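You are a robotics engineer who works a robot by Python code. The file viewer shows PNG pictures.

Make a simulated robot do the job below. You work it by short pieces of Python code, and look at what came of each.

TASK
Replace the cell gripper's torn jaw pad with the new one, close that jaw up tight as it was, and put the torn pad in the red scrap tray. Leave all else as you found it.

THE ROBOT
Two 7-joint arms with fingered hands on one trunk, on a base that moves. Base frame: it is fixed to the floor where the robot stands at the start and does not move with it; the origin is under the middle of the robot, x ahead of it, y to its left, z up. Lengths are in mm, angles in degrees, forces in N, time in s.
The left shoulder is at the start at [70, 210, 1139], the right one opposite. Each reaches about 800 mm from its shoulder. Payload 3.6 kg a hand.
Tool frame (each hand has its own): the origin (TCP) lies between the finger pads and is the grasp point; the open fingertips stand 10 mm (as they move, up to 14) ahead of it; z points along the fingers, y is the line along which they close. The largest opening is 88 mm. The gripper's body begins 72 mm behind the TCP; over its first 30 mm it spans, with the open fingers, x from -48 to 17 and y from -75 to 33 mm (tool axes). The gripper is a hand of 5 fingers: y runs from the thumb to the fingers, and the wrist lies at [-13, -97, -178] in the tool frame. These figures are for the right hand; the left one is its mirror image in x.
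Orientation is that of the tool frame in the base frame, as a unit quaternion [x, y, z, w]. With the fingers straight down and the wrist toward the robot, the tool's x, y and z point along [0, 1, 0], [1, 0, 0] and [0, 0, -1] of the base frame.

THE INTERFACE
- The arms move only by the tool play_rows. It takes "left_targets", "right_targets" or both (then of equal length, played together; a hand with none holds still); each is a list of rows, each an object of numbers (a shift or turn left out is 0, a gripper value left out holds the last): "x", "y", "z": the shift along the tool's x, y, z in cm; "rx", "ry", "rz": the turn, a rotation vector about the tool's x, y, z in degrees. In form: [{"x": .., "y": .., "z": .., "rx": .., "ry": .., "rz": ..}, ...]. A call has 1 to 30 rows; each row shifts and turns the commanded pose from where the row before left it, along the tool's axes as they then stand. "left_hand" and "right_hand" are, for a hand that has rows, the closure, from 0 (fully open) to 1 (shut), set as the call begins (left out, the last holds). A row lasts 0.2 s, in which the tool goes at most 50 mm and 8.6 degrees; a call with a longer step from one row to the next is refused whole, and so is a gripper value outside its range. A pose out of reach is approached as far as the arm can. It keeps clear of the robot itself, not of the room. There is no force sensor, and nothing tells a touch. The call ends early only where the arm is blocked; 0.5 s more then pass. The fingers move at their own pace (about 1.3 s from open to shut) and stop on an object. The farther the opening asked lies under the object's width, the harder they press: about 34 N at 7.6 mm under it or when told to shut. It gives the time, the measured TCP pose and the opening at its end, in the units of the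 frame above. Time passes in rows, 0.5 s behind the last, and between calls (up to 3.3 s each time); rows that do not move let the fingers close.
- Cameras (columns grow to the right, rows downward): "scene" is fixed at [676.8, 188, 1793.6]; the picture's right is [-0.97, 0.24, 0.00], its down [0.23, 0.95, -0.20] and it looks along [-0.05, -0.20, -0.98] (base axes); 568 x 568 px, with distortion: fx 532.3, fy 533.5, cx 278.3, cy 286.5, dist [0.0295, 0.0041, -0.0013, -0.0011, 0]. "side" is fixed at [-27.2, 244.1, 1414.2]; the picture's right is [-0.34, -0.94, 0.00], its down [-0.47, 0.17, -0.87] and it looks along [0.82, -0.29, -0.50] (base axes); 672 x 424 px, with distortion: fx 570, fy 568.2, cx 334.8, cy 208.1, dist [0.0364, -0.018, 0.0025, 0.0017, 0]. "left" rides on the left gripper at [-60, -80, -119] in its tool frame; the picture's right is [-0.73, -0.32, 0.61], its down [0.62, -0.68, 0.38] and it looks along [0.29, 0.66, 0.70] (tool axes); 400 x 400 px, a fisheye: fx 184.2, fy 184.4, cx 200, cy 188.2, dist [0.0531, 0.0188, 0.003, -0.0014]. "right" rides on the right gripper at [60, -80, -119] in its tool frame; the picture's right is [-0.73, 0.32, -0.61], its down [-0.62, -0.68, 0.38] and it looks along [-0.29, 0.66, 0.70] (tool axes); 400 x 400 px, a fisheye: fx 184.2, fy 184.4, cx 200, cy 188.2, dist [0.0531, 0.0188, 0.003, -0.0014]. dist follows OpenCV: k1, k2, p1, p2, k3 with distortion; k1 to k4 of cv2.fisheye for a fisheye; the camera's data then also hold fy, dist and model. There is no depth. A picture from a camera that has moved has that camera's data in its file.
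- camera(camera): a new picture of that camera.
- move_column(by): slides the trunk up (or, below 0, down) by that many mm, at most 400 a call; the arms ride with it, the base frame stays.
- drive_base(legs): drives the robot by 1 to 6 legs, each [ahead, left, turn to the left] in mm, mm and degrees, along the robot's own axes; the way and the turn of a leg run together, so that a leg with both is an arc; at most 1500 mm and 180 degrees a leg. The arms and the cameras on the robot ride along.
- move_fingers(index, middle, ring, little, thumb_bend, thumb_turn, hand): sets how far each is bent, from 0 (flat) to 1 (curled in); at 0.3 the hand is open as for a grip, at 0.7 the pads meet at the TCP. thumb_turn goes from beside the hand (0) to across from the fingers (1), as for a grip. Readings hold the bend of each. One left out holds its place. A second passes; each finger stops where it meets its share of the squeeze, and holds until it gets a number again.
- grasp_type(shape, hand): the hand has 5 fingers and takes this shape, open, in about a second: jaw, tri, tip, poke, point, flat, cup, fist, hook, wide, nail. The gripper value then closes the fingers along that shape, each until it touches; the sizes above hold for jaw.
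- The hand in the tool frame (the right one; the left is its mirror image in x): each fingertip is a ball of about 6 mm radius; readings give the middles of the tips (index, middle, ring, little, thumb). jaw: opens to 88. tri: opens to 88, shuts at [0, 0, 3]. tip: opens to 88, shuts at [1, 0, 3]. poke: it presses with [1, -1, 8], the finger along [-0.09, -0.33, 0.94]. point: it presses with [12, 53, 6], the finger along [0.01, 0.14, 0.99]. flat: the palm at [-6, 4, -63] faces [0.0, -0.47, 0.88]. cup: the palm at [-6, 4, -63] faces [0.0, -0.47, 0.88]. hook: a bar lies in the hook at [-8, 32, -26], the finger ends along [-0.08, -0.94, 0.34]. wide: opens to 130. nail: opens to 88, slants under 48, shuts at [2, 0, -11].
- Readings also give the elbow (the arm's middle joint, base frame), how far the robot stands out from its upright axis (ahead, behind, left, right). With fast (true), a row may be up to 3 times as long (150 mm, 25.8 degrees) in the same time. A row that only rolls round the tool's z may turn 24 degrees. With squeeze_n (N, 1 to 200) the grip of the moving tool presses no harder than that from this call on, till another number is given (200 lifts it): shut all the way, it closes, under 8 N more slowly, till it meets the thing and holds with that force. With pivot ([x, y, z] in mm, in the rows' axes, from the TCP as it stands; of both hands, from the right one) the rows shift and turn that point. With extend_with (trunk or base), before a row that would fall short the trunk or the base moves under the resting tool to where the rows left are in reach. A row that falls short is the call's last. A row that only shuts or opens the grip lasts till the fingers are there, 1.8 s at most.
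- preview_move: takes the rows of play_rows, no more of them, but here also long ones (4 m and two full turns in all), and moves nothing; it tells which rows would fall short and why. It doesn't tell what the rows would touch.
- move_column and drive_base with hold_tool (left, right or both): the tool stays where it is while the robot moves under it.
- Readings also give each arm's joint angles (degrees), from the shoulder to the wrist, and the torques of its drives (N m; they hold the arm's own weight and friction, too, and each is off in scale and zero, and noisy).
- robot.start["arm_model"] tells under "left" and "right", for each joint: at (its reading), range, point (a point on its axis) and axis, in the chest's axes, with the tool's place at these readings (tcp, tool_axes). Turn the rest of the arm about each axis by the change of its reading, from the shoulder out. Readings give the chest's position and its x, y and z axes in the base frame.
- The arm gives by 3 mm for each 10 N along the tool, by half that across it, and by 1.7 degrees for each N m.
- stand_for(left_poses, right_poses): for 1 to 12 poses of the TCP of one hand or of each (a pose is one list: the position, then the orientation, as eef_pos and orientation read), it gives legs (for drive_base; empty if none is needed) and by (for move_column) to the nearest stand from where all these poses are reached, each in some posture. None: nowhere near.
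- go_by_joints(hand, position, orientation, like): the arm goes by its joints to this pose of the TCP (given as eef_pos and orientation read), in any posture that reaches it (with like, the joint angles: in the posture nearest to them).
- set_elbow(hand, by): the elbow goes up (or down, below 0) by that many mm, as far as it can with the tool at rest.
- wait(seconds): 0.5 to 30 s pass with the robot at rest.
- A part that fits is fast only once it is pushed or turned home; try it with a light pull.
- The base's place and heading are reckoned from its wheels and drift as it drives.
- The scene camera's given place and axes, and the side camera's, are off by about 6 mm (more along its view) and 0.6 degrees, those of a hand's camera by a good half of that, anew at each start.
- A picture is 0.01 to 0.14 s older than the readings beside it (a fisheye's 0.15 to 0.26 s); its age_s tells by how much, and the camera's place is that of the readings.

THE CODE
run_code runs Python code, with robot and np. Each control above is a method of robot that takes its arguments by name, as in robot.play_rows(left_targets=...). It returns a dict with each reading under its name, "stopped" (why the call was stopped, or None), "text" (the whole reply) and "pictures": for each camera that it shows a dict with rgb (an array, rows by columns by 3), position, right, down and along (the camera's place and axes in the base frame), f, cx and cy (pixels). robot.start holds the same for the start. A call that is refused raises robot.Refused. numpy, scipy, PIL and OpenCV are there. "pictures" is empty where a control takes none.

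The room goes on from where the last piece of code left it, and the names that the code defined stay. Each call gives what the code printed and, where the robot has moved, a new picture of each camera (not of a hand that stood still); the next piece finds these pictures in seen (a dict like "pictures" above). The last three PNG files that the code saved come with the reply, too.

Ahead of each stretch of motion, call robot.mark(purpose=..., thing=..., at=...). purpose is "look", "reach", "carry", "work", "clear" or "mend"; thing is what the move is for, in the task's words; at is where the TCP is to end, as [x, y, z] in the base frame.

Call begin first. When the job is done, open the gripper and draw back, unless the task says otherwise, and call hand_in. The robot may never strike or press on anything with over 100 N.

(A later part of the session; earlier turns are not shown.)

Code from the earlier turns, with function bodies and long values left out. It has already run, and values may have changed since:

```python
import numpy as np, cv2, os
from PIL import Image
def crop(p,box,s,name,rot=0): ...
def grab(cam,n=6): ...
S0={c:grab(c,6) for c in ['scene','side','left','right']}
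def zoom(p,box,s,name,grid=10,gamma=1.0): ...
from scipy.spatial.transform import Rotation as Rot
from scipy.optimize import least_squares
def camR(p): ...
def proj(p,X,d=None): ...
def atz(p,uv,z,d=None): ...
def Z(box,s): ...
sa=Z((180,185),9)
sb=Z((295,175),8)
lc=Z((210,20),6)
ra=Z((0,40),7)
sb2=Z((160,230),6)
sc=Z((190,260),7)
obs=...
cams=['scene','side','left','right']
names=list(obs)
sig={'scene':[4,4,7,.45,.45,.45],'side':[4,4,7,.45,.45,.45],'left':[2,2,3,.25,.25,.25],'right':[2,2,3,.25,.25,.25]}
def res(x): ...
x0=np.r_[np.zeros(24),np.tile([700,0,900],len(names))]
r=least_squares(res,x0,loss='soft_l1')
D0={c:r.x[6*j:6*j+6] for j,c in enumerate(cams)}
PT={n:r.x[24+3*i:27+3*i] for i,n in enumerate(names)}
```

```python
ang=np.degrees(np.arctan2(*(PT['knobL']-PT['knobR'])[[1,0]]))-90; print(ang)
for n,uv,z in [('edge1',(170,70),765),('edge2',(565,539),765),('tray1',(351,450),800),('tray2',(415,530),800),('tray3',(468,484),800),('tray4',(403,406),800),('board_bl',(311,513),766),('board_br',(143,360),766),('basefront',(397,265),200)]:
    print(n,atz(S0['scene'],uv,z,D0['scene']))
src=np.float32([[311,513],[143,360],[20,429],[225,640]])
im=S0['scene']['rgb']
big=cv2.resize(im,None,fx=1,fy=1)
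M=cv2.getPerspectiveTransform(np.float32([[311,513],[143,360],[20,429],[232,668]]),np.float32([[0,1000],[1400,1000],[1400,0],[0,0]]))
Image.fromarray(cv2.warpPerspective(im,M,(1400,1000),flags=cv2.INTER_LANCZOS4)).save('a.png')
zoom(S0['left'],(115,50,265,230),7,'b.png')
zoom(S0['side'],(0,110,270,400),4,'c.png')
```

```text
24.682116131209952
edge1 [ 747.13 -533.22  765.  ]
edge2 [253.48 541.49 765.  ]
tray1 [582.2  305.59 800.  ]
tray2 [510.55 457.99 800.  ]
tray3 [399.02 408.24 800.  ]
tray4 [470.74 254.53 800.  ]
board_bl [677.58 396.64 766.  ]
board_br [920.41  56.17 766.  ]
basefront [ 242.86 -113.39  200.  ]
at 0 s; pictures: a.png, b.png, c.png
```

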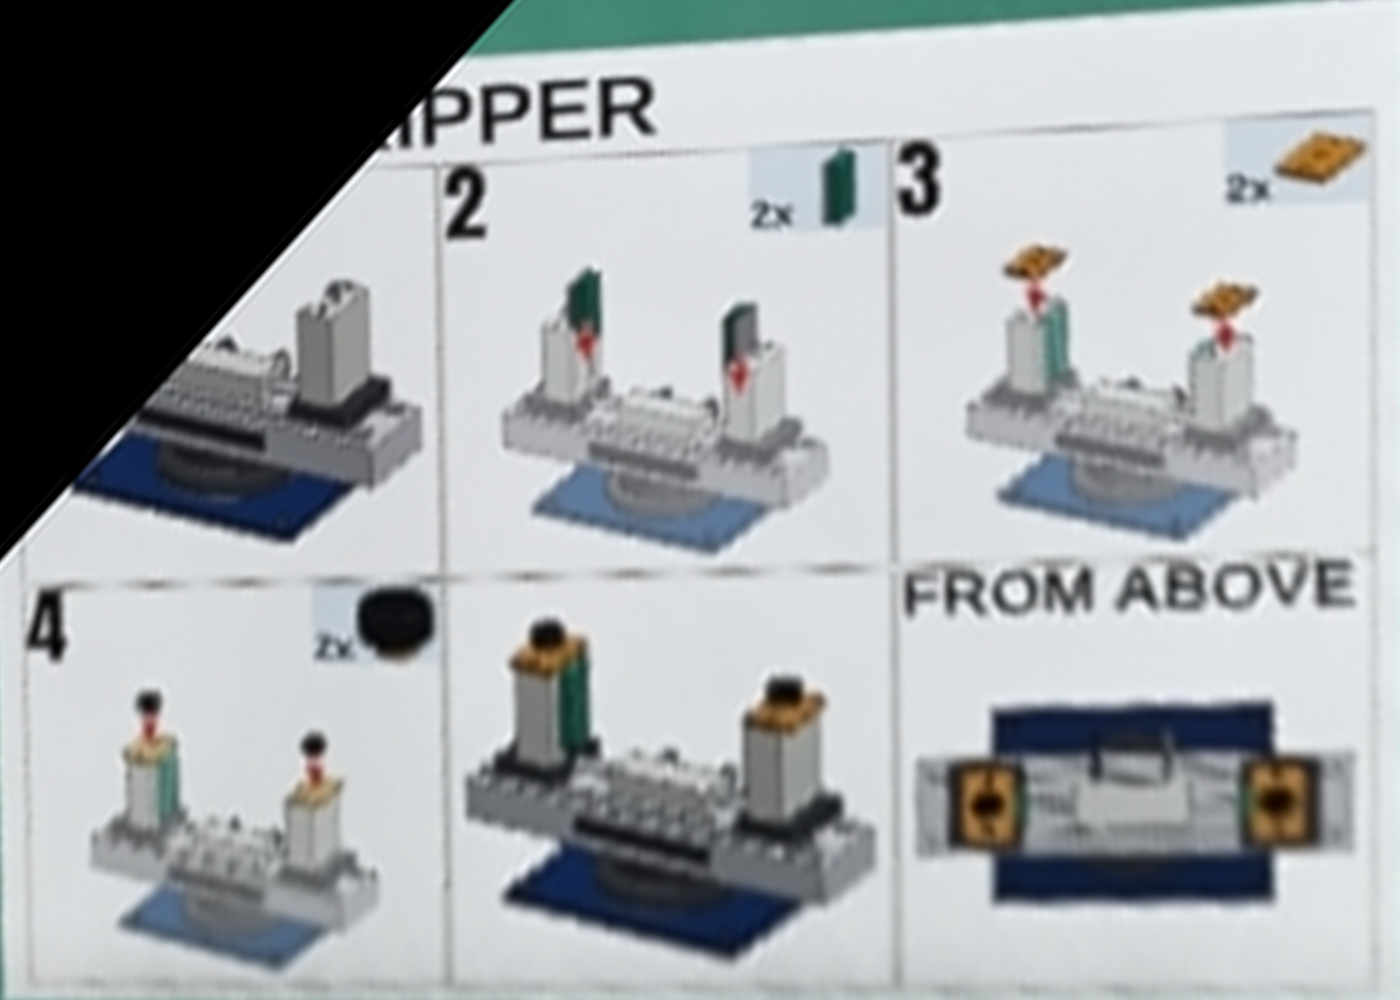

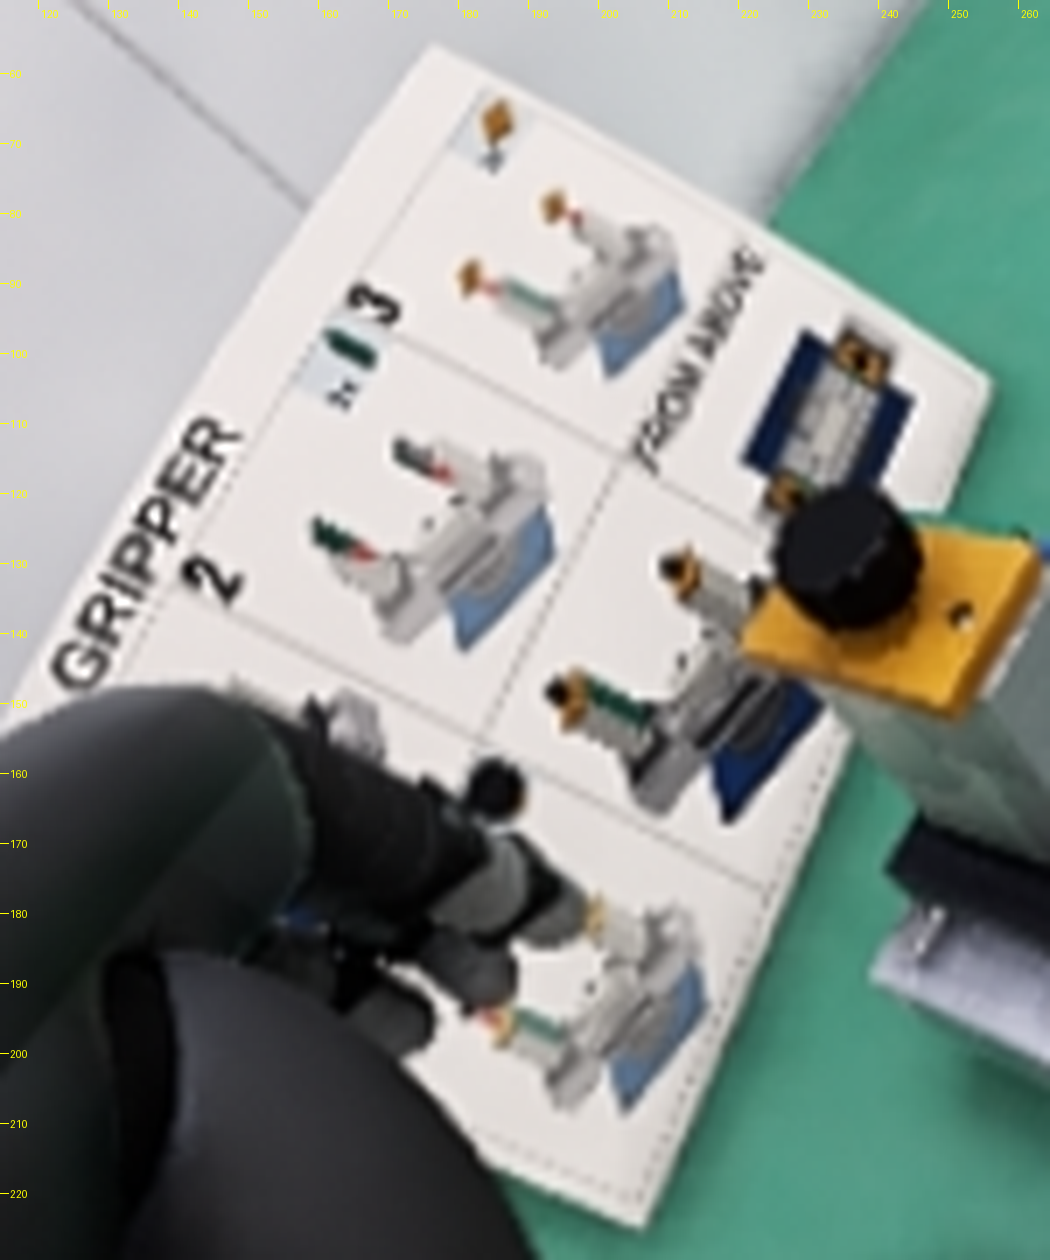

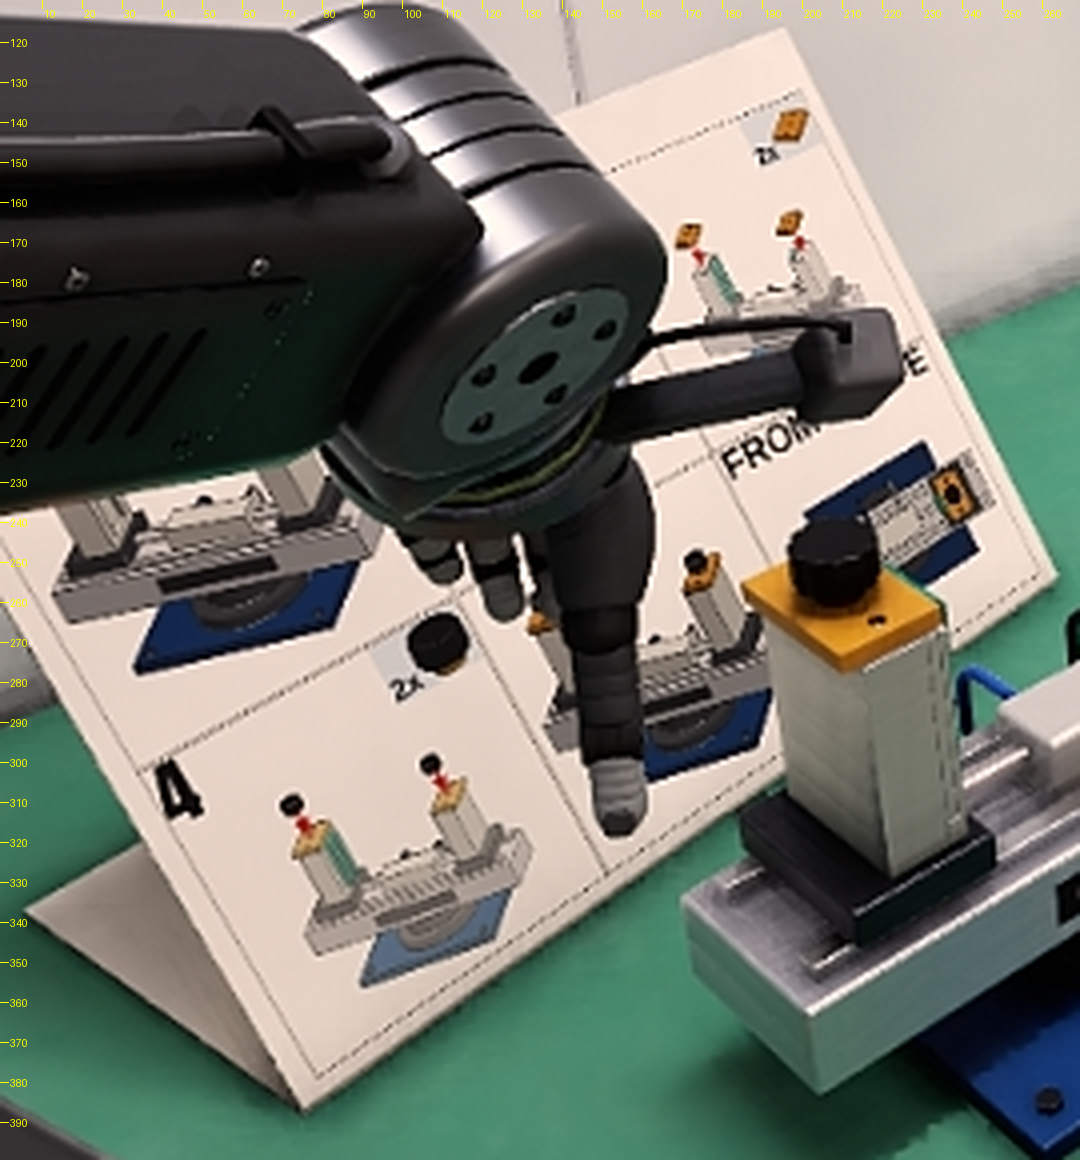

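```python
AM=robot.start['arm_model']
def rodr(a,t):
    K=np.array([[0,-a[2],a[1]],[a[2],0,-a[0]],[-a[1],a[0],0]]); return np.eye(3)+np.sin(t)*K+(1-np.cos(t))*K@K
ARM={}
for h in AM:
    m=AM[h]; ax=np.array(m['axis']); ax/=np.linalg.norm(ax,axis=1)[:,None]
    ARM[h]=dict(q0=np.array(m['at']),rng=np.array(m['range']),pt=np.array(m['point']),ax=ax,tcp=np.array(m['tcp']),R=np.array(m['tool_axes']).T)
def fk(h,q,full=False):
    m=ARM[h]; R=np.eye(3); t=np.zeros(3); A=[];Pp=[]
    for i in range(7):
        A.append(R@m['ax'][i]); Pp.append(R@m['pt'][i]+t)
        Ri=rodr(m['ax'][i],np.radians(q[i]-m['q0'][i])); t=t+R@(m['pt'][i]-Ri@m['pt'][i]); R=R@Ri
    p=R@m['tcp']+t; Rt=R@m['R']
    return (p,Rt,np.array(A),np.array(Pp)) if full else (p,Rt)
def ik(h,p,R,q,it=60,mg=3):
    m=ARM[h]; q=np.array(q,float); lo=m['rng'][:,0]+mg; hi=m['rng'][:,1]-mg
    for k in range(it):
        pp,RR,A,Pp=fk(h,q,True)
        e=np.r_[(p-pp)/300,Rot.from_matrix(R@RR.T).as_rotvec()]
        if np.linalg.norm(e)<1e-3: return q,True
        J=np.r_[np.cross(A,pp-Pp).T/300,A.T]
        act=np.ones(7)
        for _ in range(3):
            Ja=J*act; dq=np.degrees(Ja.T@np.linalg.solve(Ja@Ja.T+1e-3*np.eye(6),e))
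            bad=((q<=lo+1e-6)&(dq<0))|((q>=hi-1e-6)&(dq>0))
            if not bad.any(): break
            act[bad]=0
        dq*=min(1,15/max(1e-9,np.abs(dq).max())); q=np.clip(q+dq,lo,hi)
    return q,False
def Rdown(yaw):  # fingers down, tool y along heading yaw
    c,s=np.cos(np.radians(yaw)),np.sin(np.radians(yaw))
    return np.array([[-s,c,0],[c,s,0],[0,0,-1]]).T
for h in ARM:
    m=ARM[h]; print(h,np.linalg.norm(m['pt'][3]-m['pt'][1]),np.linalg.norm(m['pt'][5]-m['pt'][3]))
def rollrange(h,p):
    q,ok=ik(h,p,Rdown(0),ARM[h]['q0'],200)
    if not ok: return None
    out=[]
    for sgn in (-1,1):
        qq=q.copy(); y=0
        while abs(y)<250:
            q2,ok=ik(h,p,Rdown(y+sgn*10),qq)
            if not ok: break
            y+=sgn*10; qq=q2
        out.append(y)
    return out
for zc in (1139,1250,1330,1400):
    for x in (400,450,500):
        print(zc,x,[(y,rollrange('right',np.array([x,y,985-zc]))) for y in (-200,-100,0,50)])
```

```text
left 308.16180814630485 292.65671015713957
right 308.12525050699753 292.60247777488144
1139 400 [(-200, None), (-100, [-100, 0]), (0, [-90, 70]), (50, [-60, 70])]
1139 450 [(-200, [-70, 40]), (-100, [-90, 50]), (0, [-80, 60]), (50, [-60, 70])]
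1139 500 [(-200, [-70, 40]), (-100, [-80, 50]), (0, [-70, 60]), (50, [-50, 60])]
1250 400 [(-200, None), (-100, [-250, 70]), (0, [-110, 80]), (50, [-60, 90])]
1250 450 [(-200, [-90, 40]), (-100, [-100, 60]), (0, [-90, 70]), (50, [-60, 70])]
1250 500 [(-200, [-90, 40]), (-100, [-90, 50]), (0, [-80, 60]), (50, [-60, 60])]
1330 400 [(-200, None), (-100, [-250, 70]), (0, [-250, 80]), (50, [-50, 90])]
1330 450 [(-200, [-120, 50]), (-100, [-110, 60]), (0, [-90, 70]), (50, [-50, 70])]
1330 500 [(-200, [-100, 40]), (-100, [-90, 50]), (0, [-80, 60]), (50, [-50, 60])]
1400 400 [(-200, None), (-100, [-250, 0]), (0, [-110, 20]), (50, [-50, 90])]
1400 450 [(-200, None), (-100, [-120, 0]), (0, [-80, 70]), (50, [-50, 70])]
1400 500 [(-200, [-110, 40]), (-100, [-100, 60]), (0, [-70, 60]), (50, [-50, 60])]
at 0 s; pictures: none, as the robot has not moved
```

```python
last=robot.start
def pose(h,r=None):
    r=r or last
    return np.array(r[h+'_eef_pos'],float),Rot.from_quat(r[h+'_orientation']).as_matrix()
def torows(p0,R0,seq):
    rows=[]
    for p,R in seq:
        d=R0.T@(p-p0)/10; w=np.degrees(Rot.from_matrix(R0.T@R).as_rotvec())
        rows.append(dict(x=float(d[0]),y=float(d[1]),z=float(d[2]),rx=float(w[0]),ry=float(w[1]),rz=float(w[2]))); p0,R0=p,R
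    return rows
def prev(h,seq):
    p0,R0=pose(h)
    return robot.preview_move(**{h+'_targets':torows(p0,R0,seq)})
for zc in (1250,1320):
  for xy in [(450,-60),(420,-20)]:
    p=np.array([xy[0],xy[1],985-zc+1139.])
    for sg in (1,-1):
        r=prev('right',[(p,Rdown(0))]+[(p,Rdown(sg*a)) for a in range(15,200,15)])
        print(zc,xy,sg,r['text'][:500]); print()
```

```text
1250 (450, -60) 1 right hand would fall short: row 6, 7, 8, 9, 10, 11, 12, 13, 14 (row 6: joint 3, 7 at its end (1 is at the shoulder); short by 2.0 mm and 6.0 degrees; the last pose is in reach with the trunk moved by 50.0 mm; with extend_with the robot looks for a place from which the rows are in reach)
right fingertips at the last pose, as now bent (base frame): [[405.0, -77.0, 873.0], [401.0, -64.0, 872.0], [397.0, -50.0, 875.0], [395.0, -37.0, 891.0], [500.0, -47.0, 874.0]]

1250 (450, -60) -1 right hand would fall short: row 10, 11, 12 (row 10: joint 3, 6 at its end (1 is at the shoulder); short by 2.0 mm and 8.0 degrees; another posture of the arm reaches the last pose; with extend_with the robot looks for a place from which the rows are in reach)
right fingertips at the last pose, as now bent (base frame): [[403.0, -52.0, 873.0], [405.0, -38.0, 872.0], [409.0, -25.0, 875.0], [414.0, -13.0, 891.0], [500.0, -73.0, 874.0]]

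1250 (420, -20) 1 right hand would fall short: row 7, 8, 9, 10, 11, 12, 13, 14 (row 7: joint 3 at its end (1 is at the shoulder); short by 2.0 mm and 13.0 degrees; another posture of the arm reaches the last pose; with extend_with the robot looks for a place from which the rows are in reach)
right fingertips at the last pose, as now bent (base frame): [[375.0, -37.0, 873.0], [371.0, -24.0, 872.0], [367.0, -10.0, 875.0], [365.0, 3.0, 891.0], [470.0, -7.0, 874.0]]

1250 (420, -20) -1 every row is in reach
right fingertips at the last pose, as now bent (base frame): [[373.0, -12.0, 873.0], [375.0, 2.0, 872.0], [379.0, 15.0, 875.0], [384.0, 27.0, 891.0], [470.0, -33.0, 874.0]]

1320 (450, -60) 1 right hand would fall short: row 7, 8, 9, 10, 11, 12, 13, 14 (row 7: joint 3, 7 at its end (1 is at the shoulder); short by 2.0 mm and 17.0 degrees; another posture of the arm reaches the last pose; with extend_with the robot looks for a place from which the rows are in reach)
right fingertips at the last pose, as now bent (base frame): [[405.0, -77.0, 803.0], [401.0, -64.0, 802.0], [397.0, -50.0, 805.0], [396.0, -37.0, 821.0], [500.0, -47.0, 804.0]]

1320 (450, -60) -1 every row is in reach
right fingertips at the last pose, as now bent (base frame): [[403.0, -52.0, 803.0], [405.0, -38.0, 802.0], [409.0, -25.0, 805.0], [414.0, -13.0, 821.0], [500.0, -73.0, 804.0]]

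1320 (420, -20) 1 right hand would fall short: row 7, 8, 9, 10, 11, 12, 13, 14 (row 7: joint 3, 5 at its end (1 is at the shoulder); short by 1.0 mm and 8.0 degrees; another posture of the arm reaches the last pose; with extend_with the robot looks for a place from which the rows are in reach)
right fingertips at the last pose, as now bent (base frame): [[375.0, -37.0, 803.0], [371.0, -24.0, 802.0], [367.0, -10.0, 805.0], [366.0, 3.0, 821.0], [470.0, -7.0, 804.0]]

1320 (420, -20) -1 every row is in reach
right fingertips at the last pose, as now bent (base frame): [[373.0, -12.0, 803.0], [375.0, 2.0, 802.0], [379.0, 15.0, 805.0], [384.0, 27.0, 821.0], [470.0, -33.0, 804.0]]
at 0 s; pictures: scene, side
```

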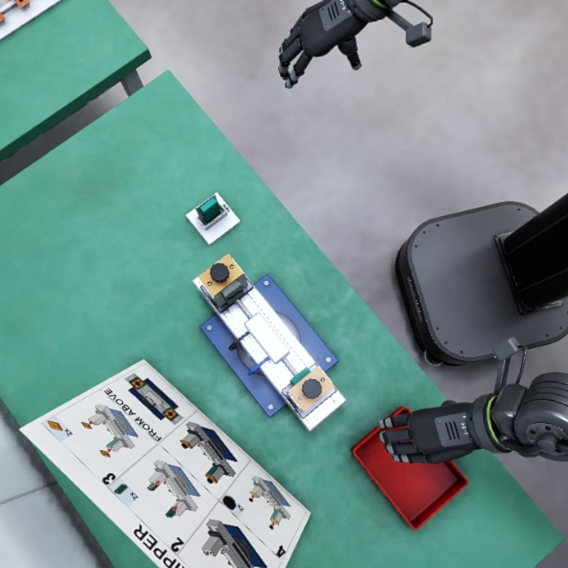

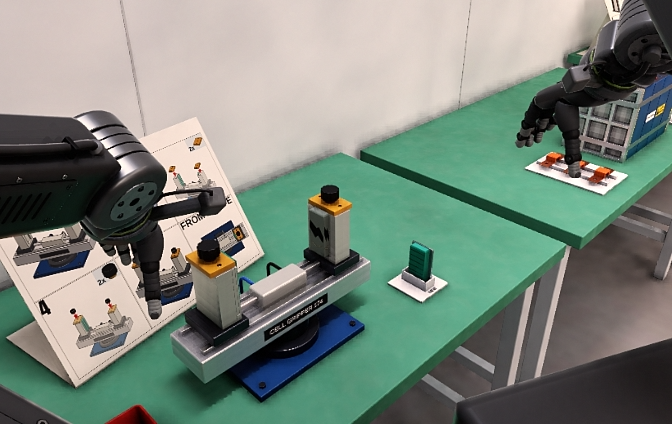

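```python
U=np.array([np.cos(np.radians(ang)),np.sin(np.radians(ang)),0]); V=np.array([-U[1],U[0],0]); 
K0=np.r_[(PT['holeRn'][:2]+PT['holeRf'][:2])/2,0]
def loc(X): d=np.array(X)-K0; return np.array([d@U,d@V,d[2]])
for n in names: print(n,loc(PT[n]))
print('tray',[loc(atz(S0['scene'],uv,800,D0['scene'])) for uv in [(351,450),(415,530),(468,484),(403,406)]])
print('board',loc([677.58,396.64,766]),loc([920.41,56.17,766]),'base',loc([1.5,2.8,0]))
def short(r): return r['text'].split('\n')[0][:260]
for zc in (1260,1320):
  for kx,ky in [(430,-10),(440,20)]:
    f=lambda u,v,z:np.array([kx+u,ky+v,z-zc+1139.])
    seq=[(f(0,22,1060),Rdown(0)),(f(0,22,950),Rdown(0)),(f(0,22,1060),Rdown(0)),(f(-100,400,1040),Rdown(0)),(f(-100,400,850),Rdown(0)),(f(-100,200,1040),Rdown(0)),(f(-70,-150,1040),Rdown(0)),(f(-70,-150,835),Rdown(0))]
    print(zc,kx,ky,short(prev('left',seq)))
    seq=[(f(0,0,1060),Rdown(0)),(f(0,0,985),Rdown(60)),(f(0,0,985),Rdown(0)),(f(0,0,985),Rdown(-60)),(f(0,0,985),Rdown(-120)),(f(0,0,985),Rdown(0)),(f(60,-160,985),Rdown(0)),(f(60,-160,778),Rdown(0))]
    print('   R',short(prev('right',seq)))
```

```text
knobR [ -0.78   0.06 995.4 ]
holeRn [-22.25  -0.22 975.32]
holeRf [ 22.25   0.22 974.9 ]
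capR_bn [-30.27 -20.08 974.89]
capR_fn [-30.58  19.4  974.21]
capR_ff [ 29.57  19.22 974.75]
capR_bf [ 29.25 -19.73 976.71]
hold_bn [-109.19 -196.62  768.58]
hold_fn [-109.63 -117.22  768.9 ]
hold_ff [ -30.03 -116.07  769.11]
knobL [ -0.78 223.82 993.87]
holeLn [-22.85 224.32 973.98]
capL_bn [-30.82 243.51 973.11]
capL_bf [ 28.15 243.93 974.01]
boltRn [-70.08  17.34 778.7 ]
boltLn [-70.34 205.88 777.39]
blueRn [-83.94   3.03 773.8 ]
blueLn [-84.85 219.5  772.15]
railLn [-42.04 278.78 849.87]
railLf [ 39.98 279.88 848.79]
railRn [-39.63 -56.84 851.02]
newpad [ -69.89 -153.25  848.54]
tray [array([  2.31, 354.92, 800.  ]), array([  0.84, 523.31, 800.  ]), array([-121.28,  524.68,  800.  ]), array([-120.29,  355.07,  800.  ])]
board [126.99 397.82 766.  ] [205.46 -12.95 766.  ] base [-651.78  322.28    0.  ]
1260 430 -10 left hand would fall short: row 1, 2, 3, 4, 5, 6, 7, 8 (row 1: joint 1, 2 at its end (1 is at the shoulder); short by 63.0 mm and 0.0 degrees; another posture of the arm reaches the last pose; with extend_with the robot looks for a place from which the rows ar
   R right hand would fall short: row 8 (row 8: joint 5 at its end (1 is at the shoulder); short by 17.0 mm and 0.0 degrees; another posture of the arm reaches the last pose; with extend_with the robot looks for a place from which the rows are in reach)
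1260 440 20 left hand would fall short: row 1, 2, 3, 4, 5, 6, 7, 8 (row 1: joint 1, 2 at its end (1 is at the shoulder); short by 33.0 mm and 0.0 degrees; another posture of the arm reaches the last pose; with extend_with the robot looks for a place from which the rows ar
   R right hand would fall short: row 5, 6 (row 5: the arm would meet the robot's body; short by 0.0 mm and 25.0 degrees; another posture of the arm reaches the last pose; with extend_with the robot looks for a place from which the rows are in reach)
1320 430 -10 left hand would fall short: row 1, 2, 3, 4, 5, 6, 7 (row 1: joint 1, 2 at its end (1 is at the shoulder); short by 89.0 mm and 0.0 degrees; another posture of the arm reaches the last pose; with extend_with the robot looks for a place from which the rows are i
   R right hand would fall short: row 8 (row 8: joint 5 at its end (1 is at the shoulder); short by 77.0 mm and 0.0 degrees; another posture of the arm reaches the last pose; with extend_with the robot looks for a place from which the rows are in reach)
1320 440 20 left hand would fall short: row 1, 2, 3, 4, 6, 7 (row 1: joint 1, 2 at its end (1 is at the shoulder); short by 61.0 mm and 0.0 degrees; another posture of the arm reaches the last pose; with extend_with the robot looks for a place from which the rows are in r
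   R right hand would fall short: row 5, 8 (row 5: joint 2, 3, 6 at its end (1 is at the shoulder); short by 2.0 mm and 9.0 degrees; another posture of the arm reaches the last pose; with extend_with the robot looks for a place from which the rows are in reach)
at 0 s; pictures: scene, side
```

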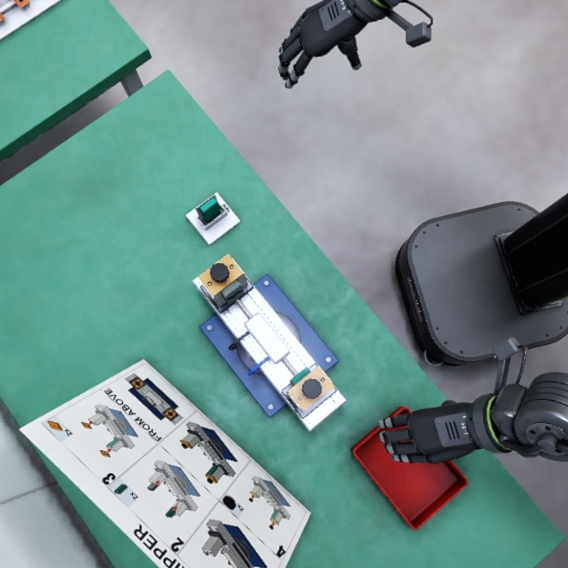

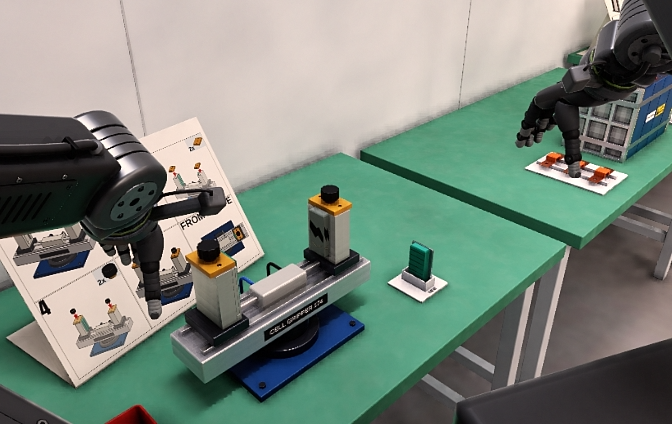

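```python
def sub1(a,p,q):
    p=p-np.outer(p@a,a) if p.ndim>1 else p-(p@a)*a
    q=q-np.outer(q@a,a) if q.ndim>1 else q-(q@a)*a
    return np.arctan2(np.cross(p,q)@a,(p*q).sum(-1))
def dec3(Rm,a1,a2,a3):
    q=Rm@a3; out=[]; c=a1@a2; n=np.cross(a1,a2)
    al=(c*(a2@a3)-q@a1)/(c*c-1); be=(c*(q@a1)-a2@a3)/(c*c-1)
    g=np.sqrt(np.maximum(0,(1-al**2-be**2-2*al*be*c)/(n@n)))
    for s in (1,-1):
        z=np.outer(al,a1)+np.outer(be,a2)+np.outer(s*g,n)
        t2=sub1(a2,np.tile(a3,(len(z),1)),z); t1=sub1(a1,z,q)
        R12=(Rot.from_rotvec(np.outer(t1,a1))*Rot.from_rotvec(np.outer(t2,a2))).as_matrix()
        R3=np.transpose(R12,(0,2,1))@Rm
        t3=sub1(a3,np.tile(a2,(len(z),1)),R3@a2); out.append(np.degrees(np.c_[t1,t2,t3]))
    return out
PH=np.radians(np.arange(0,360,4))
def allik(h,p,R):
    m=ARM[h]; S=m['pt'][1]; W0=m['pt'][5]; E=m['pt'][3]; ax=m['ax']; mid=m['rng'].mean(1)
    Rd=R@np.linalg.inv(m['R']); U_,_,V_=np.linalg.svd(Rd); Rd=U_@V_
    W=p+Rd@(W0-m['tcp']); L=np.linalg.norm(W-S)
    qs=np.linspace(14,144,131); Ws=E+Rot.from_rotvec(np.outer(np.radians(qs-m['q0'][3]),ax[3])).apply(W0-E); Ls=np.linalg.norm(Ws-S,axis=1)
    if L>Ls.max() or L<Ls.min(): return np.zeros((0,7)),np.zeros(0),np.zeros((0,3))
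    q4=np.interp(-L,-Ls,qs); R4=rodr(ax[3],np.radians(q4-m['q0'][3])); W1=E+R4@(W0-E)
    a=(W1-S)/np.linalg.norm(W1-S); b=(W-S)/L; n=np.cross(a,b)
    Rs=(Rot.from_rotvec(np.outer(PH,b))*Rot.from_rotvec(n/np.linalg.norm(n)*np.arccos(np.clip(a@b,-1,1)))).as_matrix()
    Rw=np.transpose(Rs@R4,(0,2,1))@Rd; Q=[]
    for s in dec3(Rs,*ax[:3]):
        for w in dec3(Rw,*ax[4:]):
            Q.append(np.c_[s,np.full(len(s),q4-m['q0'][3]),w]+m['q0'])
    Q=np.vstack(Q); Q=(Q-mid+180)%360-180+mid
    El=np.tile(S+Rs@(E-S),(4,1))
    mg=np.minimum(Q-m['rng'][:,0],m['rng'][:,1]-Q).min(1); k=mg>0
    return Q[k],mg[k],El[k]
def best(h,p,R,br=True):
    Q,mg,El=allik(h,p,R)
    if br and len(Q):
        k=Q[:,1]<90; Q,mg,El=Q[k],mg[k],El[k]
    if not len(Q): return None,-1,None
    i=mg.argmax(); return Q[i],mg[i],El[i]
def lean(yaw,t):  # lean the hand toward its left (+v) by t about the pinch axis
    R=Rdown(yaw); return Rot.from_rotvec(-np.radians(t)*R[:,1]).as_matrix()@R
print(lean(0,20))
def stand(kx,ky,hd,zc,t):
    c,s=np.cos(np.radians(-hd)),np.sin(np.radians(-hd))
    f=lambda u,v,z:np.array([kx+c*u-s*v,ky+s*u+c*v,z-zc])
    Ls=[best('left',f(*a),lean(-hd,t))[1] for a in [(0,25,955),(0,25,1060),(-70,-150,1050),(-70,-150,840),(-60,420,860)]]
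    Rs=[best('right',f(0,0,985),Rdown(-hd+y))[1] for y in (60,30,0,-30,-60,-90,-120)]+[best('right',f(40,-130,780),Rdown(-hd))[1]]
    return np.round(Ls),np.round(Rs)
for hd in (0,-15,15):
 for zc in (1200,1280):
  for kx,ky in [(440,-40),(440,20),(480,20),(450,80)]:
    print(hd,zc,kx,ky,*stand(kx,ky,hd,zc,15))
```

```text
[[ 0.    1.    0.  ]
 [ 0.94  0.   -0.34]
 [-0.34  0.   -0.94]]
0 1200 440 -40 [20. 18. 12.  8. 26.] [23. 17. 17. 14. 11.  5. -1. 26.]
0 1200 440 20 [14. 12. 20. 12. 30.] [28. 22. 19. 14.  7. -1. -1. 21.]
0 1200 480 20 [22. 21. 22. 17. 37.] [37. 30. 21. 14.  6. -1. -1. 25.]
0 1200 450 80 [13. 11. 15. 14. 31.] [37. 29. 19.  8. -1. -1. -1. 20.]
0 1280 440 -40 [20. 19.  9. 11. 37.] [27. 21. 14. 10.  8.  5.  0. 31.]
0 1280 440 20 [20. 13. 15. 14. 46.] [32. 26. 16. 12.  6.  1. -1. 26.]
0 1280 480 20 [26. 21. 19. 18. 53.] [41. 30. 19. 13.  6. -1. -1. 32.]
0 1280 450 80 [19. 11. 16. 16. 51.] [38. 28. 17.  7. -1. -1. -1. 25.]
-15 1200 440 -40 [17. 18.  7.  4.  4.] [29. 19. 16. 15. 13.  8.  2. 37.]
-15 1200 440 20 [13. 11. 14.  8. 14.] [33. 24. 22. 17. 10.  3. -1. 33.]
-15 1200 480 20 [17. 19. 15. 12. 17.] [41. 33. 25. 18. 11.  3. -1. 38.]
-15 1200 450 80 [10.  8. 22. 13. 19.] [41. 33. 24. 13.  4. -1. -1. 31.]
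-15 1280 440 -40 [14. 18.  5.  6. 17.] [33. 23. 20. 12.  9.  7.  3. 45.]
-15 1280 440 20 [12. 12. 11. 10. 25.] [37. 28. 19. 14. 10.  3. -1. 40.]
-15 1280 480 20 [16. 18. 13. 13. 28.] [42. 36. 23. 15. 10.  2. -1. 44.]
-15 1280 450 80 [14.  9. 17. 13. 27.] [42. 34. 22. 11.  3. -1. -1. 37.]
15 1200 440 -40 [22. 21. 19. 14. 52.] [19. 16. 15. 13.  8.  2. -1. 13.]
15 1200 440 20 [18. 16. 13. 16. 44.] [24. 22. 17. 10.  3. -1. -1. 11.]
15 1200 480 20 [26. 25. 19. 20. 41.] [33. 25. 18. 11.  3. -1. -1. 15.]
15 1200 450 80 [17. 16.  5. 16. 39.] [33. 24. 13.  4. -1. -1. -1. 12.]
15 1280 440 -40 [29. 21. 16. 16. 53.] [23. 20. 12.  9.  7.  3. -1. 22.]
15 1280 440 20 [24. 16. 14. 18. 45.] [28. 19. 14. 10.  3. -1. -1. 19.]
15 1280 480 20 [32. 25. 20. 22. 45.] [36. 23. 15. 10.  2. -1. -1. 19.]
15 1280 450 80 [24. 16.  7. 19. 40.] [34. 22. 11.  3. -1. -1. -1. 17.]
at 0 s; pictures: none, as the robot has not moved
```

```python
def W(u,v,z): return K0+u*U+v*V+np.array([0,0,z])
def show(r):
    global last
    last=r
    print('stopped',r['stopped'],'t',r.get('clock'))
    for h in ('left','right'):
        if h+'_eef_pos' in r:
            p,R=pose(h,r); print(h,'loc',loc(p),'yaw',round(np.degrees(np.arctan2(R[1,1],R[0,1]))-ang,1),'z',np.round([R[:,2]@U,R[:,2]@V],3).tolist(),'w',r[h+'_grip_width'],'q',r[h+'_joint angles'])
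b=W(-470,10,0); x,y,hd=robot.start['robot x, y, heading']
d=Rot.from_euler('z',-hd,degrees=True).apply(b-[x,y,0])[:2]; th=np.radians(ang-hd)
Vm=np.array([[np.sin(th),-(1-np.cos(th))],[1-np.cos(th),np.sin(th)]])/th
al=np.linalg.solve(Vm,d); print(b,al)
robot.mark(purpose='reach',thing='thumb nut of the jaw with the torn pad',at=W(0,0,990).tolist())
r=robot.move_column(by=120); show(r)
r=robot.drive_base(legs=[[float(al[0]),float(al[1]),float(np.degrees(th))]]); show(r); print(r['text'])
```

```text
[ 297.08 -205.04    0.  ] [ 246.72 -267.89]
stopped None t 2.0
left loc [ -86.54  346.46 1164.3 ] yaw -24.7 z [-0.001, 0.002] w 87.8 q [-24.8, 130.3, 24.9, 119.6, 85.5, -44.4, 61.3]
right loc [-284.4  -111.13 1227.4 ] yaw -24.7 z [-0.003, 0.001] w 87.6 q [114.6, 60.5, -91.8, 113.0, -100.7, 80.8, -126.6]
stopped None t 5.1
left loc [  33.74  272.69 1165.5 ] yaw 0.5 z [-0.001, 0.002] w 87.8 q [-24.7, 130.2, 24.9, 119.6, 85.6, -44.5, 61.2]
right loc [  50.1  -224.79 1229.6 ] yaw 0.6 z [-0.003, 0.001] w 87.6 q [114.7, 60.4, -91.8, 112.9, -100.6, 80.9, -126.6]
clock: 5.1
left_eef_pos: [645.1, 244.0, 1165.5]
left_orientation: [0.536, 0.844, 0.0, -0.001]
left_grip_width: 87.8
left_shape: jaw
left_bend: [0.3, 0.3, 0.3, 0.3, 0.3, 0.97]
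left_fingertips: [[-5.0, 48.5, 2.1], [9.4, 49.6, 3.1], [22.1, 49.6, 0.3], [36.1, 48.6, -16.2], [-0.2, -50.6, 1.2]]
left_joint angles: [-24.7, 130.2, 24.9, 119.6, 85.6, -44.5, 61.2]
left_joint torques: [7.53, 8.17, 4.68, -3.42, -0.35, 0.4, -0.09]
left_elbow: [274.5, 265.0, 1435.3]
right_eef_pos: [867.7, -201.2, 1229.6]
right_orientation: [0.535, 0.845, -0.001, -0.001]
right_grip_width: 87.6
right_shape: jaw
right_bend: [0.3, 0.3, 0.3, 0.3, 0.3, 0.97]
right_fingertips: [[5.0, 49.6, 2.2], [-9.1, 49.9, 2.6], [-23.4, 49.4, 0.1], [-36.7, 47.6, -15.8], [0.3, -49.9, 1.6]]
right_joint angles: [114.7, 60.4, -91.8, 112.9, -100.6, 80.9, -126.6]
right_joint torques: [7.88, -3.65, 4.2, -1.96, -0.26, -0.26, -0.05]
right_elbow: [704.7, -527.4, 1330.4]
trunk travel left (down, up): [-795.0, 145.0]
robot x, y, heading: [301.6, -202.0, 25.4]
stands out: [580.0, 267.0, 516.0, 528.0]
chest position: [301.5, -205.3, 1260.1]
chest axes: [[0.905, 0.4254, -0.0019], [-0.4254, 0.905, -0.0002], [0.0016, 0.001, 1.0]]
at 5 s; pictures: scene, right, left, side
```

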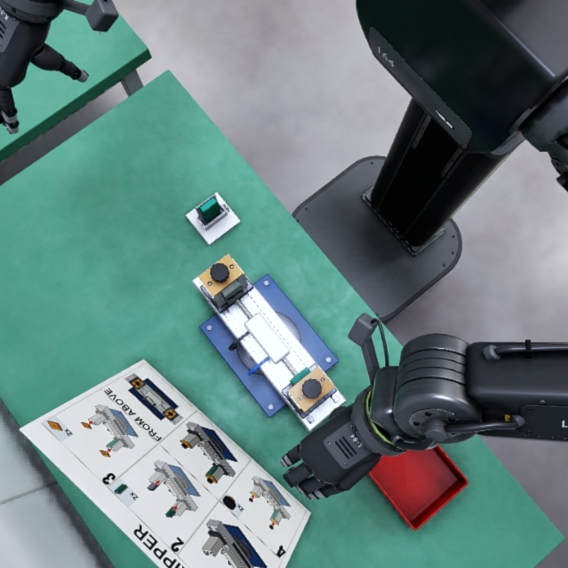

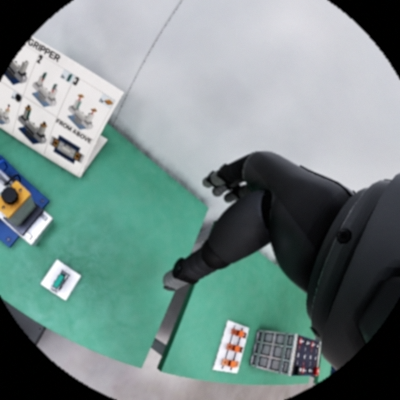

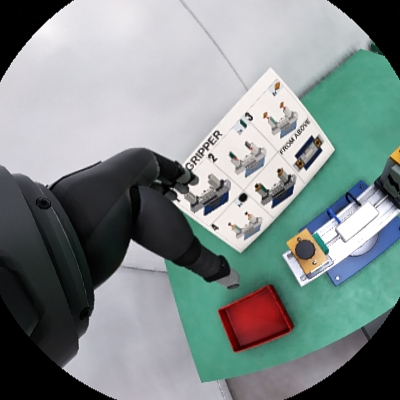

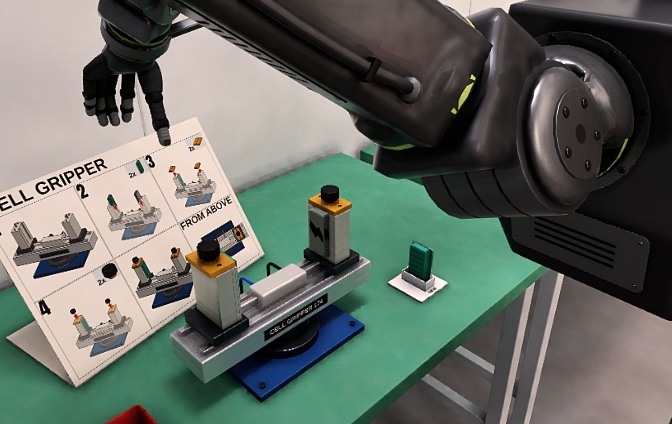

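```python
from PIL import ImageDraw
def boxe(u0,u1,v0,v1,z0,z1,f=None):
    f=f or W
    c=[f(u,v,z) for z in (z0,z1) for u,v in ((u0,v0),(u1,v0),(u1,v1),(u0,v1))]
    return [np.linspace(c[a],c[b],8) for a,b in [(0,1),(1,2),(2,3),(3,0),(4,5),(5,6),(6,7),(7,4),(0,4),(1,5),(2,6),(3,7)]]
def circ(u,v,z,r,f=None):
    f=f or W
    return [np.array([f(u+r*np.cos(t),v+r*np.sin(t),z) for t in np.linspace(0,2*np.pi,33)])]
def over(p,lines,box,s,name,d=None,gamma=.8,col=(255,0,0),grid=10):
    im=zoom(p,box,s,None,grid,gamma); dr=ImageDraw.Draw(im)
    for L in lines:
        q=proj(p,L,d); q=(q-np.array(box[:2])+.5)*s
        if len(q)==1: dr.line([q[0,0]-4,q[0,1],q[0,0]+4,q[0,1]],fill=col); dr.line([q[0,0],q[0,1]-4,q[0,0],q[0,1]+4],fill=col)
        else: dr.line([tuple(a) for a in q],fill=col,width=1)
    if name: im.save(name)
    return im
S1={c:grab(c,5) for c in ['scene','side','left','right']}
model=boxe(-30,30,-20,19.5,967,975)+circ(0,0,995,14.3)+circ(0,0,981,14.3)+boxe(-31,31,-12,20,884,967)+boxe(-15,15,20,30,886,962)+circ(22.25,0,975,3)+circ(-22.25,0,975,3)
over(S0['side'],model,(295,175,375,275),11,'a.png',D0['side'])
pts=[PT[n][None] for n in names]
over(S1['left'],pts,(270,130,400,300),7,'b.png',D0['left'])
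over(S1['right'],pts,(0,150,100,310),7,'c.png',D0['right'])
```

```text
at 5 s; pictures: a.png, b.png, c.png
```

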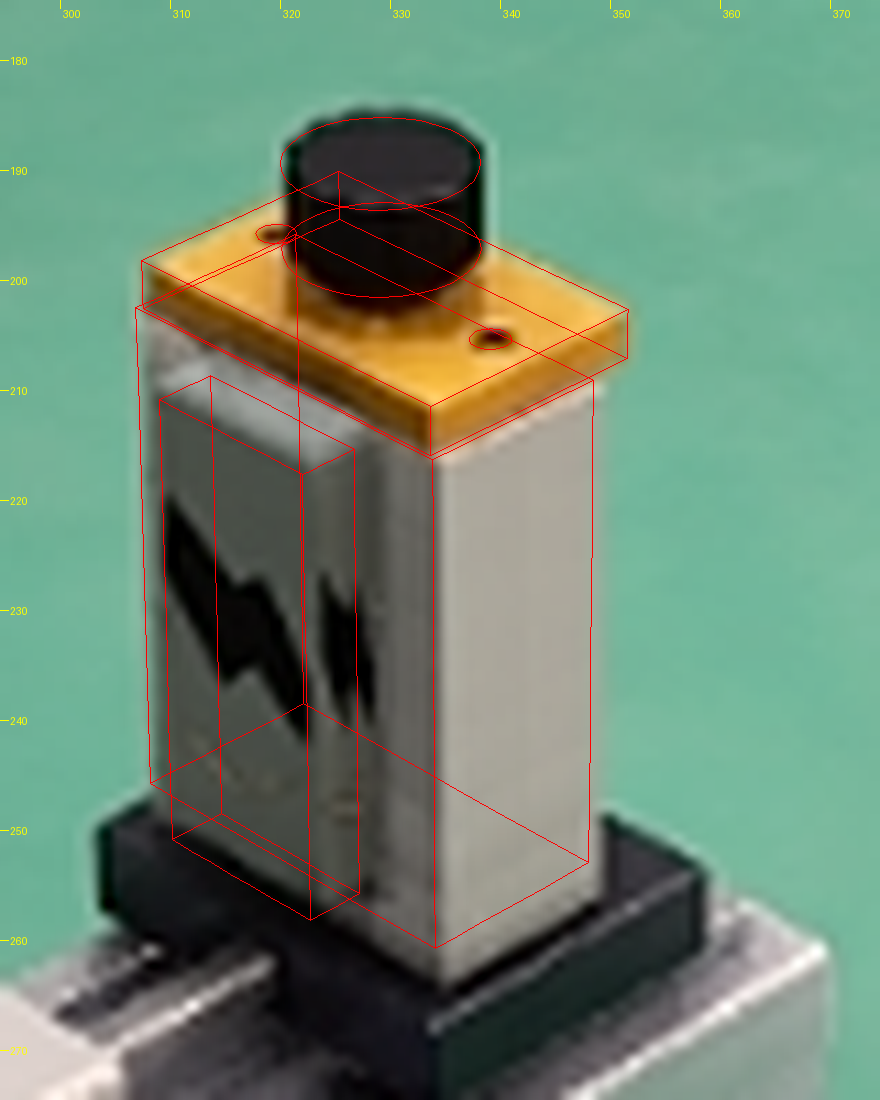

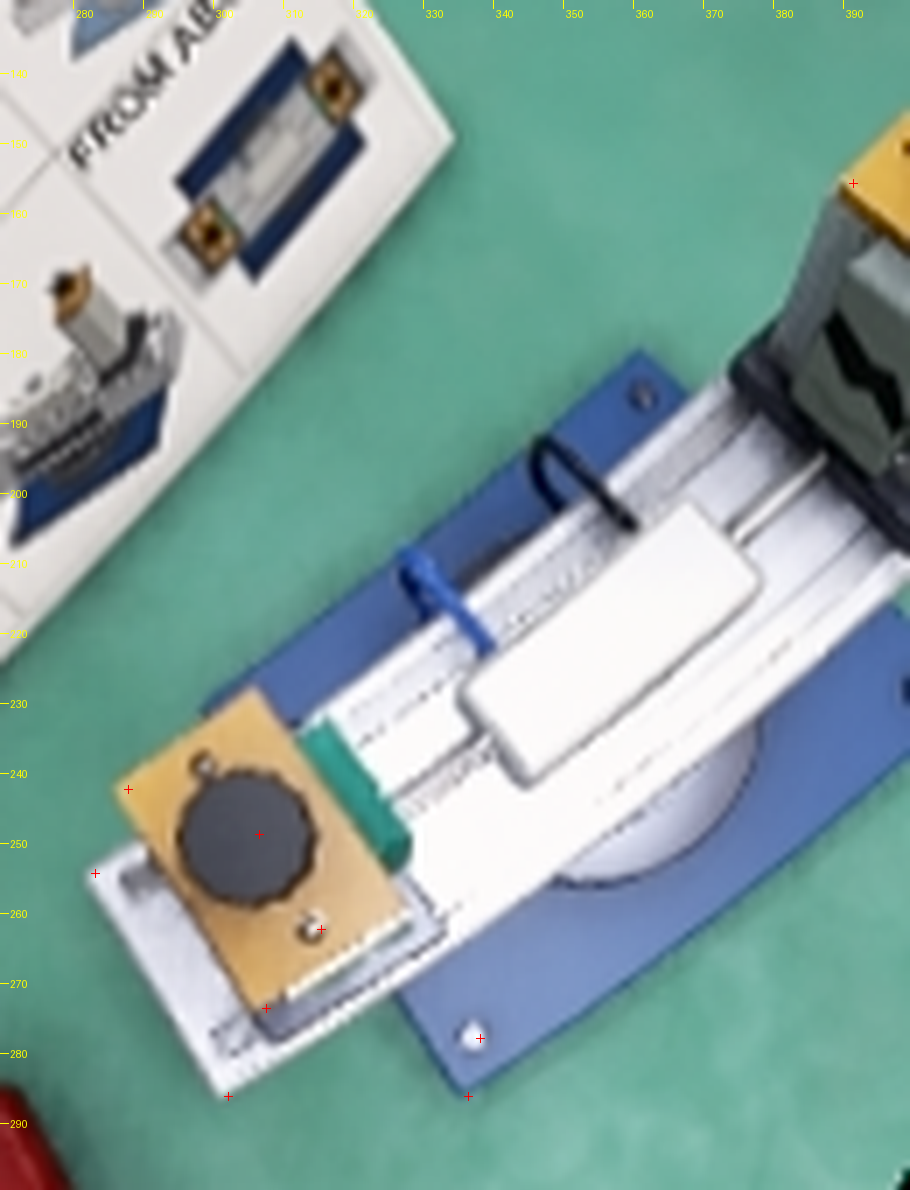

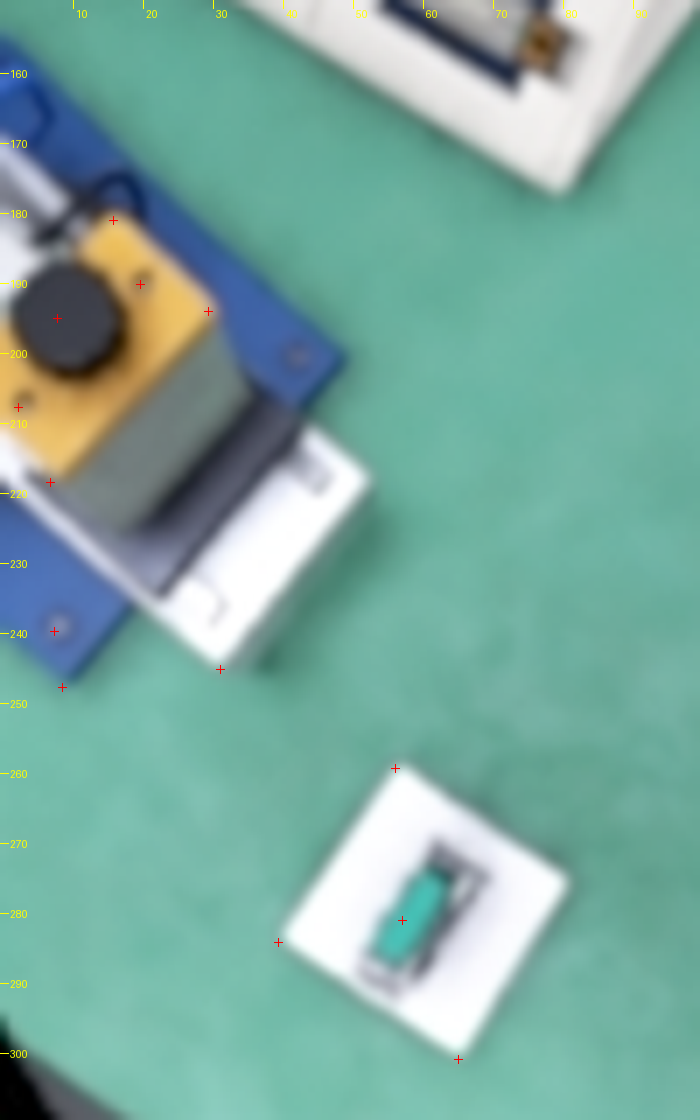

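```python
def RD(y): return Rdown(ang+y)
def interp(p0,R0,p1,R1,step=40,rstep=8,ease=True):
    w=Rot.from_matrix(R0.T@R1).as_rotvec(); need=max(np.linalg.norm(p1-p0)/step,np.degrees(np.linalg.norm(w))/rstep)
    n=max(1,int(np.ceil(need+(1.0 if ease and need>2 else 0))))
    wt=np.ones(n)
    if ease and need>2: wt[0]=wt[-1]=.5
    s=np.cumsum(wt)/wt.sum()
    return [(p0+(p1-p0)*t,R0@Rot.from_rotvec(w*t).as_matrix()) for t in s]
for y0 in (-90,-105):
    p0,R0=pose('right')
    seq=interp(p0,R0,W(0,0,1050),RD(y0))+[(W(0,0,991),RD(y0))]+[(W(0,0,991),RD(y0+a)) for a in range(20,221,20)]
    r=prev('right',seq); print(y0,len(seq),short(r))
```

```text
-90 25 right hand would fall short: row 23, 24, 25 (row 23: joint 7 at its end (1 is at the shoulder); short by 0.0 mm and 19.0 degrees; another posture of the arm reaches the last pose; with extend_with the robot looks for a place from which the rows are in reach)
-105 27 right hand would fall short: row 14, 15, 16, 25, 26, 27 (row 14: joint 3, 6 at its end (1 is at the shoulder); short by 7.0 mm and 2.0 degrees; another posture of the arm reaches the last pose; with extend_with the robot looks for a place from which the rows a
at 5 s; pictures: scene, side
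```

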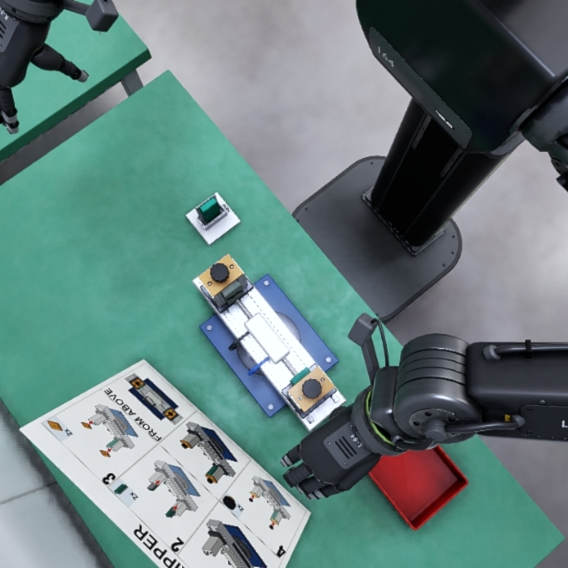

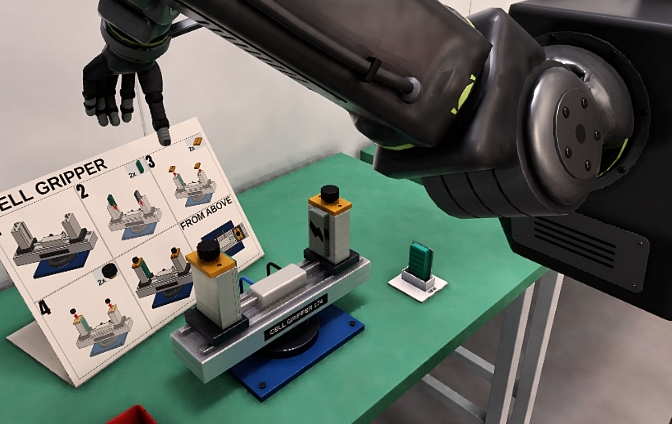

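```python
CMD={h:pose(h) for h in ('left','right')}
def play(h,seq,grip=None,**kw):
    p0,R0=CMD[h]; a={h+'_targets':torows(p0,R0,seq)}
    if grip is not None: a[h+'_hand']=grip
    r=robot.play_rows(**a,**kw); CMD[h]=seq[-1]; show(r)
    p,R=pose(h,r); print(' err',loc(p)-loc(CMD[h][0]),np.degrees(Rot.from_matrix(R@CMD[h][1].T).as_rotvec()),'tips',r[h+'_fingertips'],'bend',r[h+'_bend'])
    if r['stopped'] or 'short' in r['text']: print(r['text'][:400])
    return r
def go(h,p,R,grip=None,step=40,rstep=8,**kw): return play(h,interp(*CMD[h],p,R,step,rstep),grip,**kw)
def hold(h,grip,n=1,**kw): return play(h,[CMD[h]]*n,grip,**kw)
robot.mark(purpose='reach',thing='thumb nut of the jaw with the torn pad',at=W(0,0,991).tolist())
r=robot.grasp_type(shape='tri',hand='right'); show(r); print(r['right_fingertips'])
r=go('right',W(0,0,1030),RD(-85),grip=.4)
```

```text
stopped None t 6.0
left loc [  34.96  272.46 1164.9 ] yaw 0.5 z [-0.003, 0.001] w 87.8 q [-24.7, 130.3, 24.9, 119.5, 85.6, -44.5, 61.1]
right loc [  51.49 -226.31 1228.4 ] yaw 0.6 z [-0.003, 0.001] w 86.3 q [114.7, 60.4, -91.8, 112.9, -100.6, 80.9, -126.6]
[[7.8, 49.1, 1.8], [-7.5, 49.8, 2.7], [-21.4, -6.2, -41.0], [-31.5, -7.8, -46.4], [0.3, -49.9, 1.6]]
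stopped None t 9.2
left loc [  35.5   273.64 1163.8 ] yaw 0.5 z [-0.003, 0.001] w 87.8 q [-24.7, 130.3, 24.9, 119.7, 85.5, -44.5, 61.3]
right loc [   0.56    1.25 1027.9 ] yaw -85.1 z [-0.0, -0.002] w 52.5 q [120.4, -14.1, -137.8, 85.1, -58.7, 81.2, -20.8]
 err [ 0.56  1.25 -2.1 ] [-0.11 -0.03 -0.14] tips [[6.7, 31.7, 3.9], [-7.3, 32.1, 2.9], [-20.9, -5.5, -46.0], [-30.5, -6.7, -51.7], [-0.4, -33.2, 2.9]] bend [0.46, 0.46, 0.95, 0.96, 0.46, 0.99]
at 9 s; pictures: scene, right, side
```

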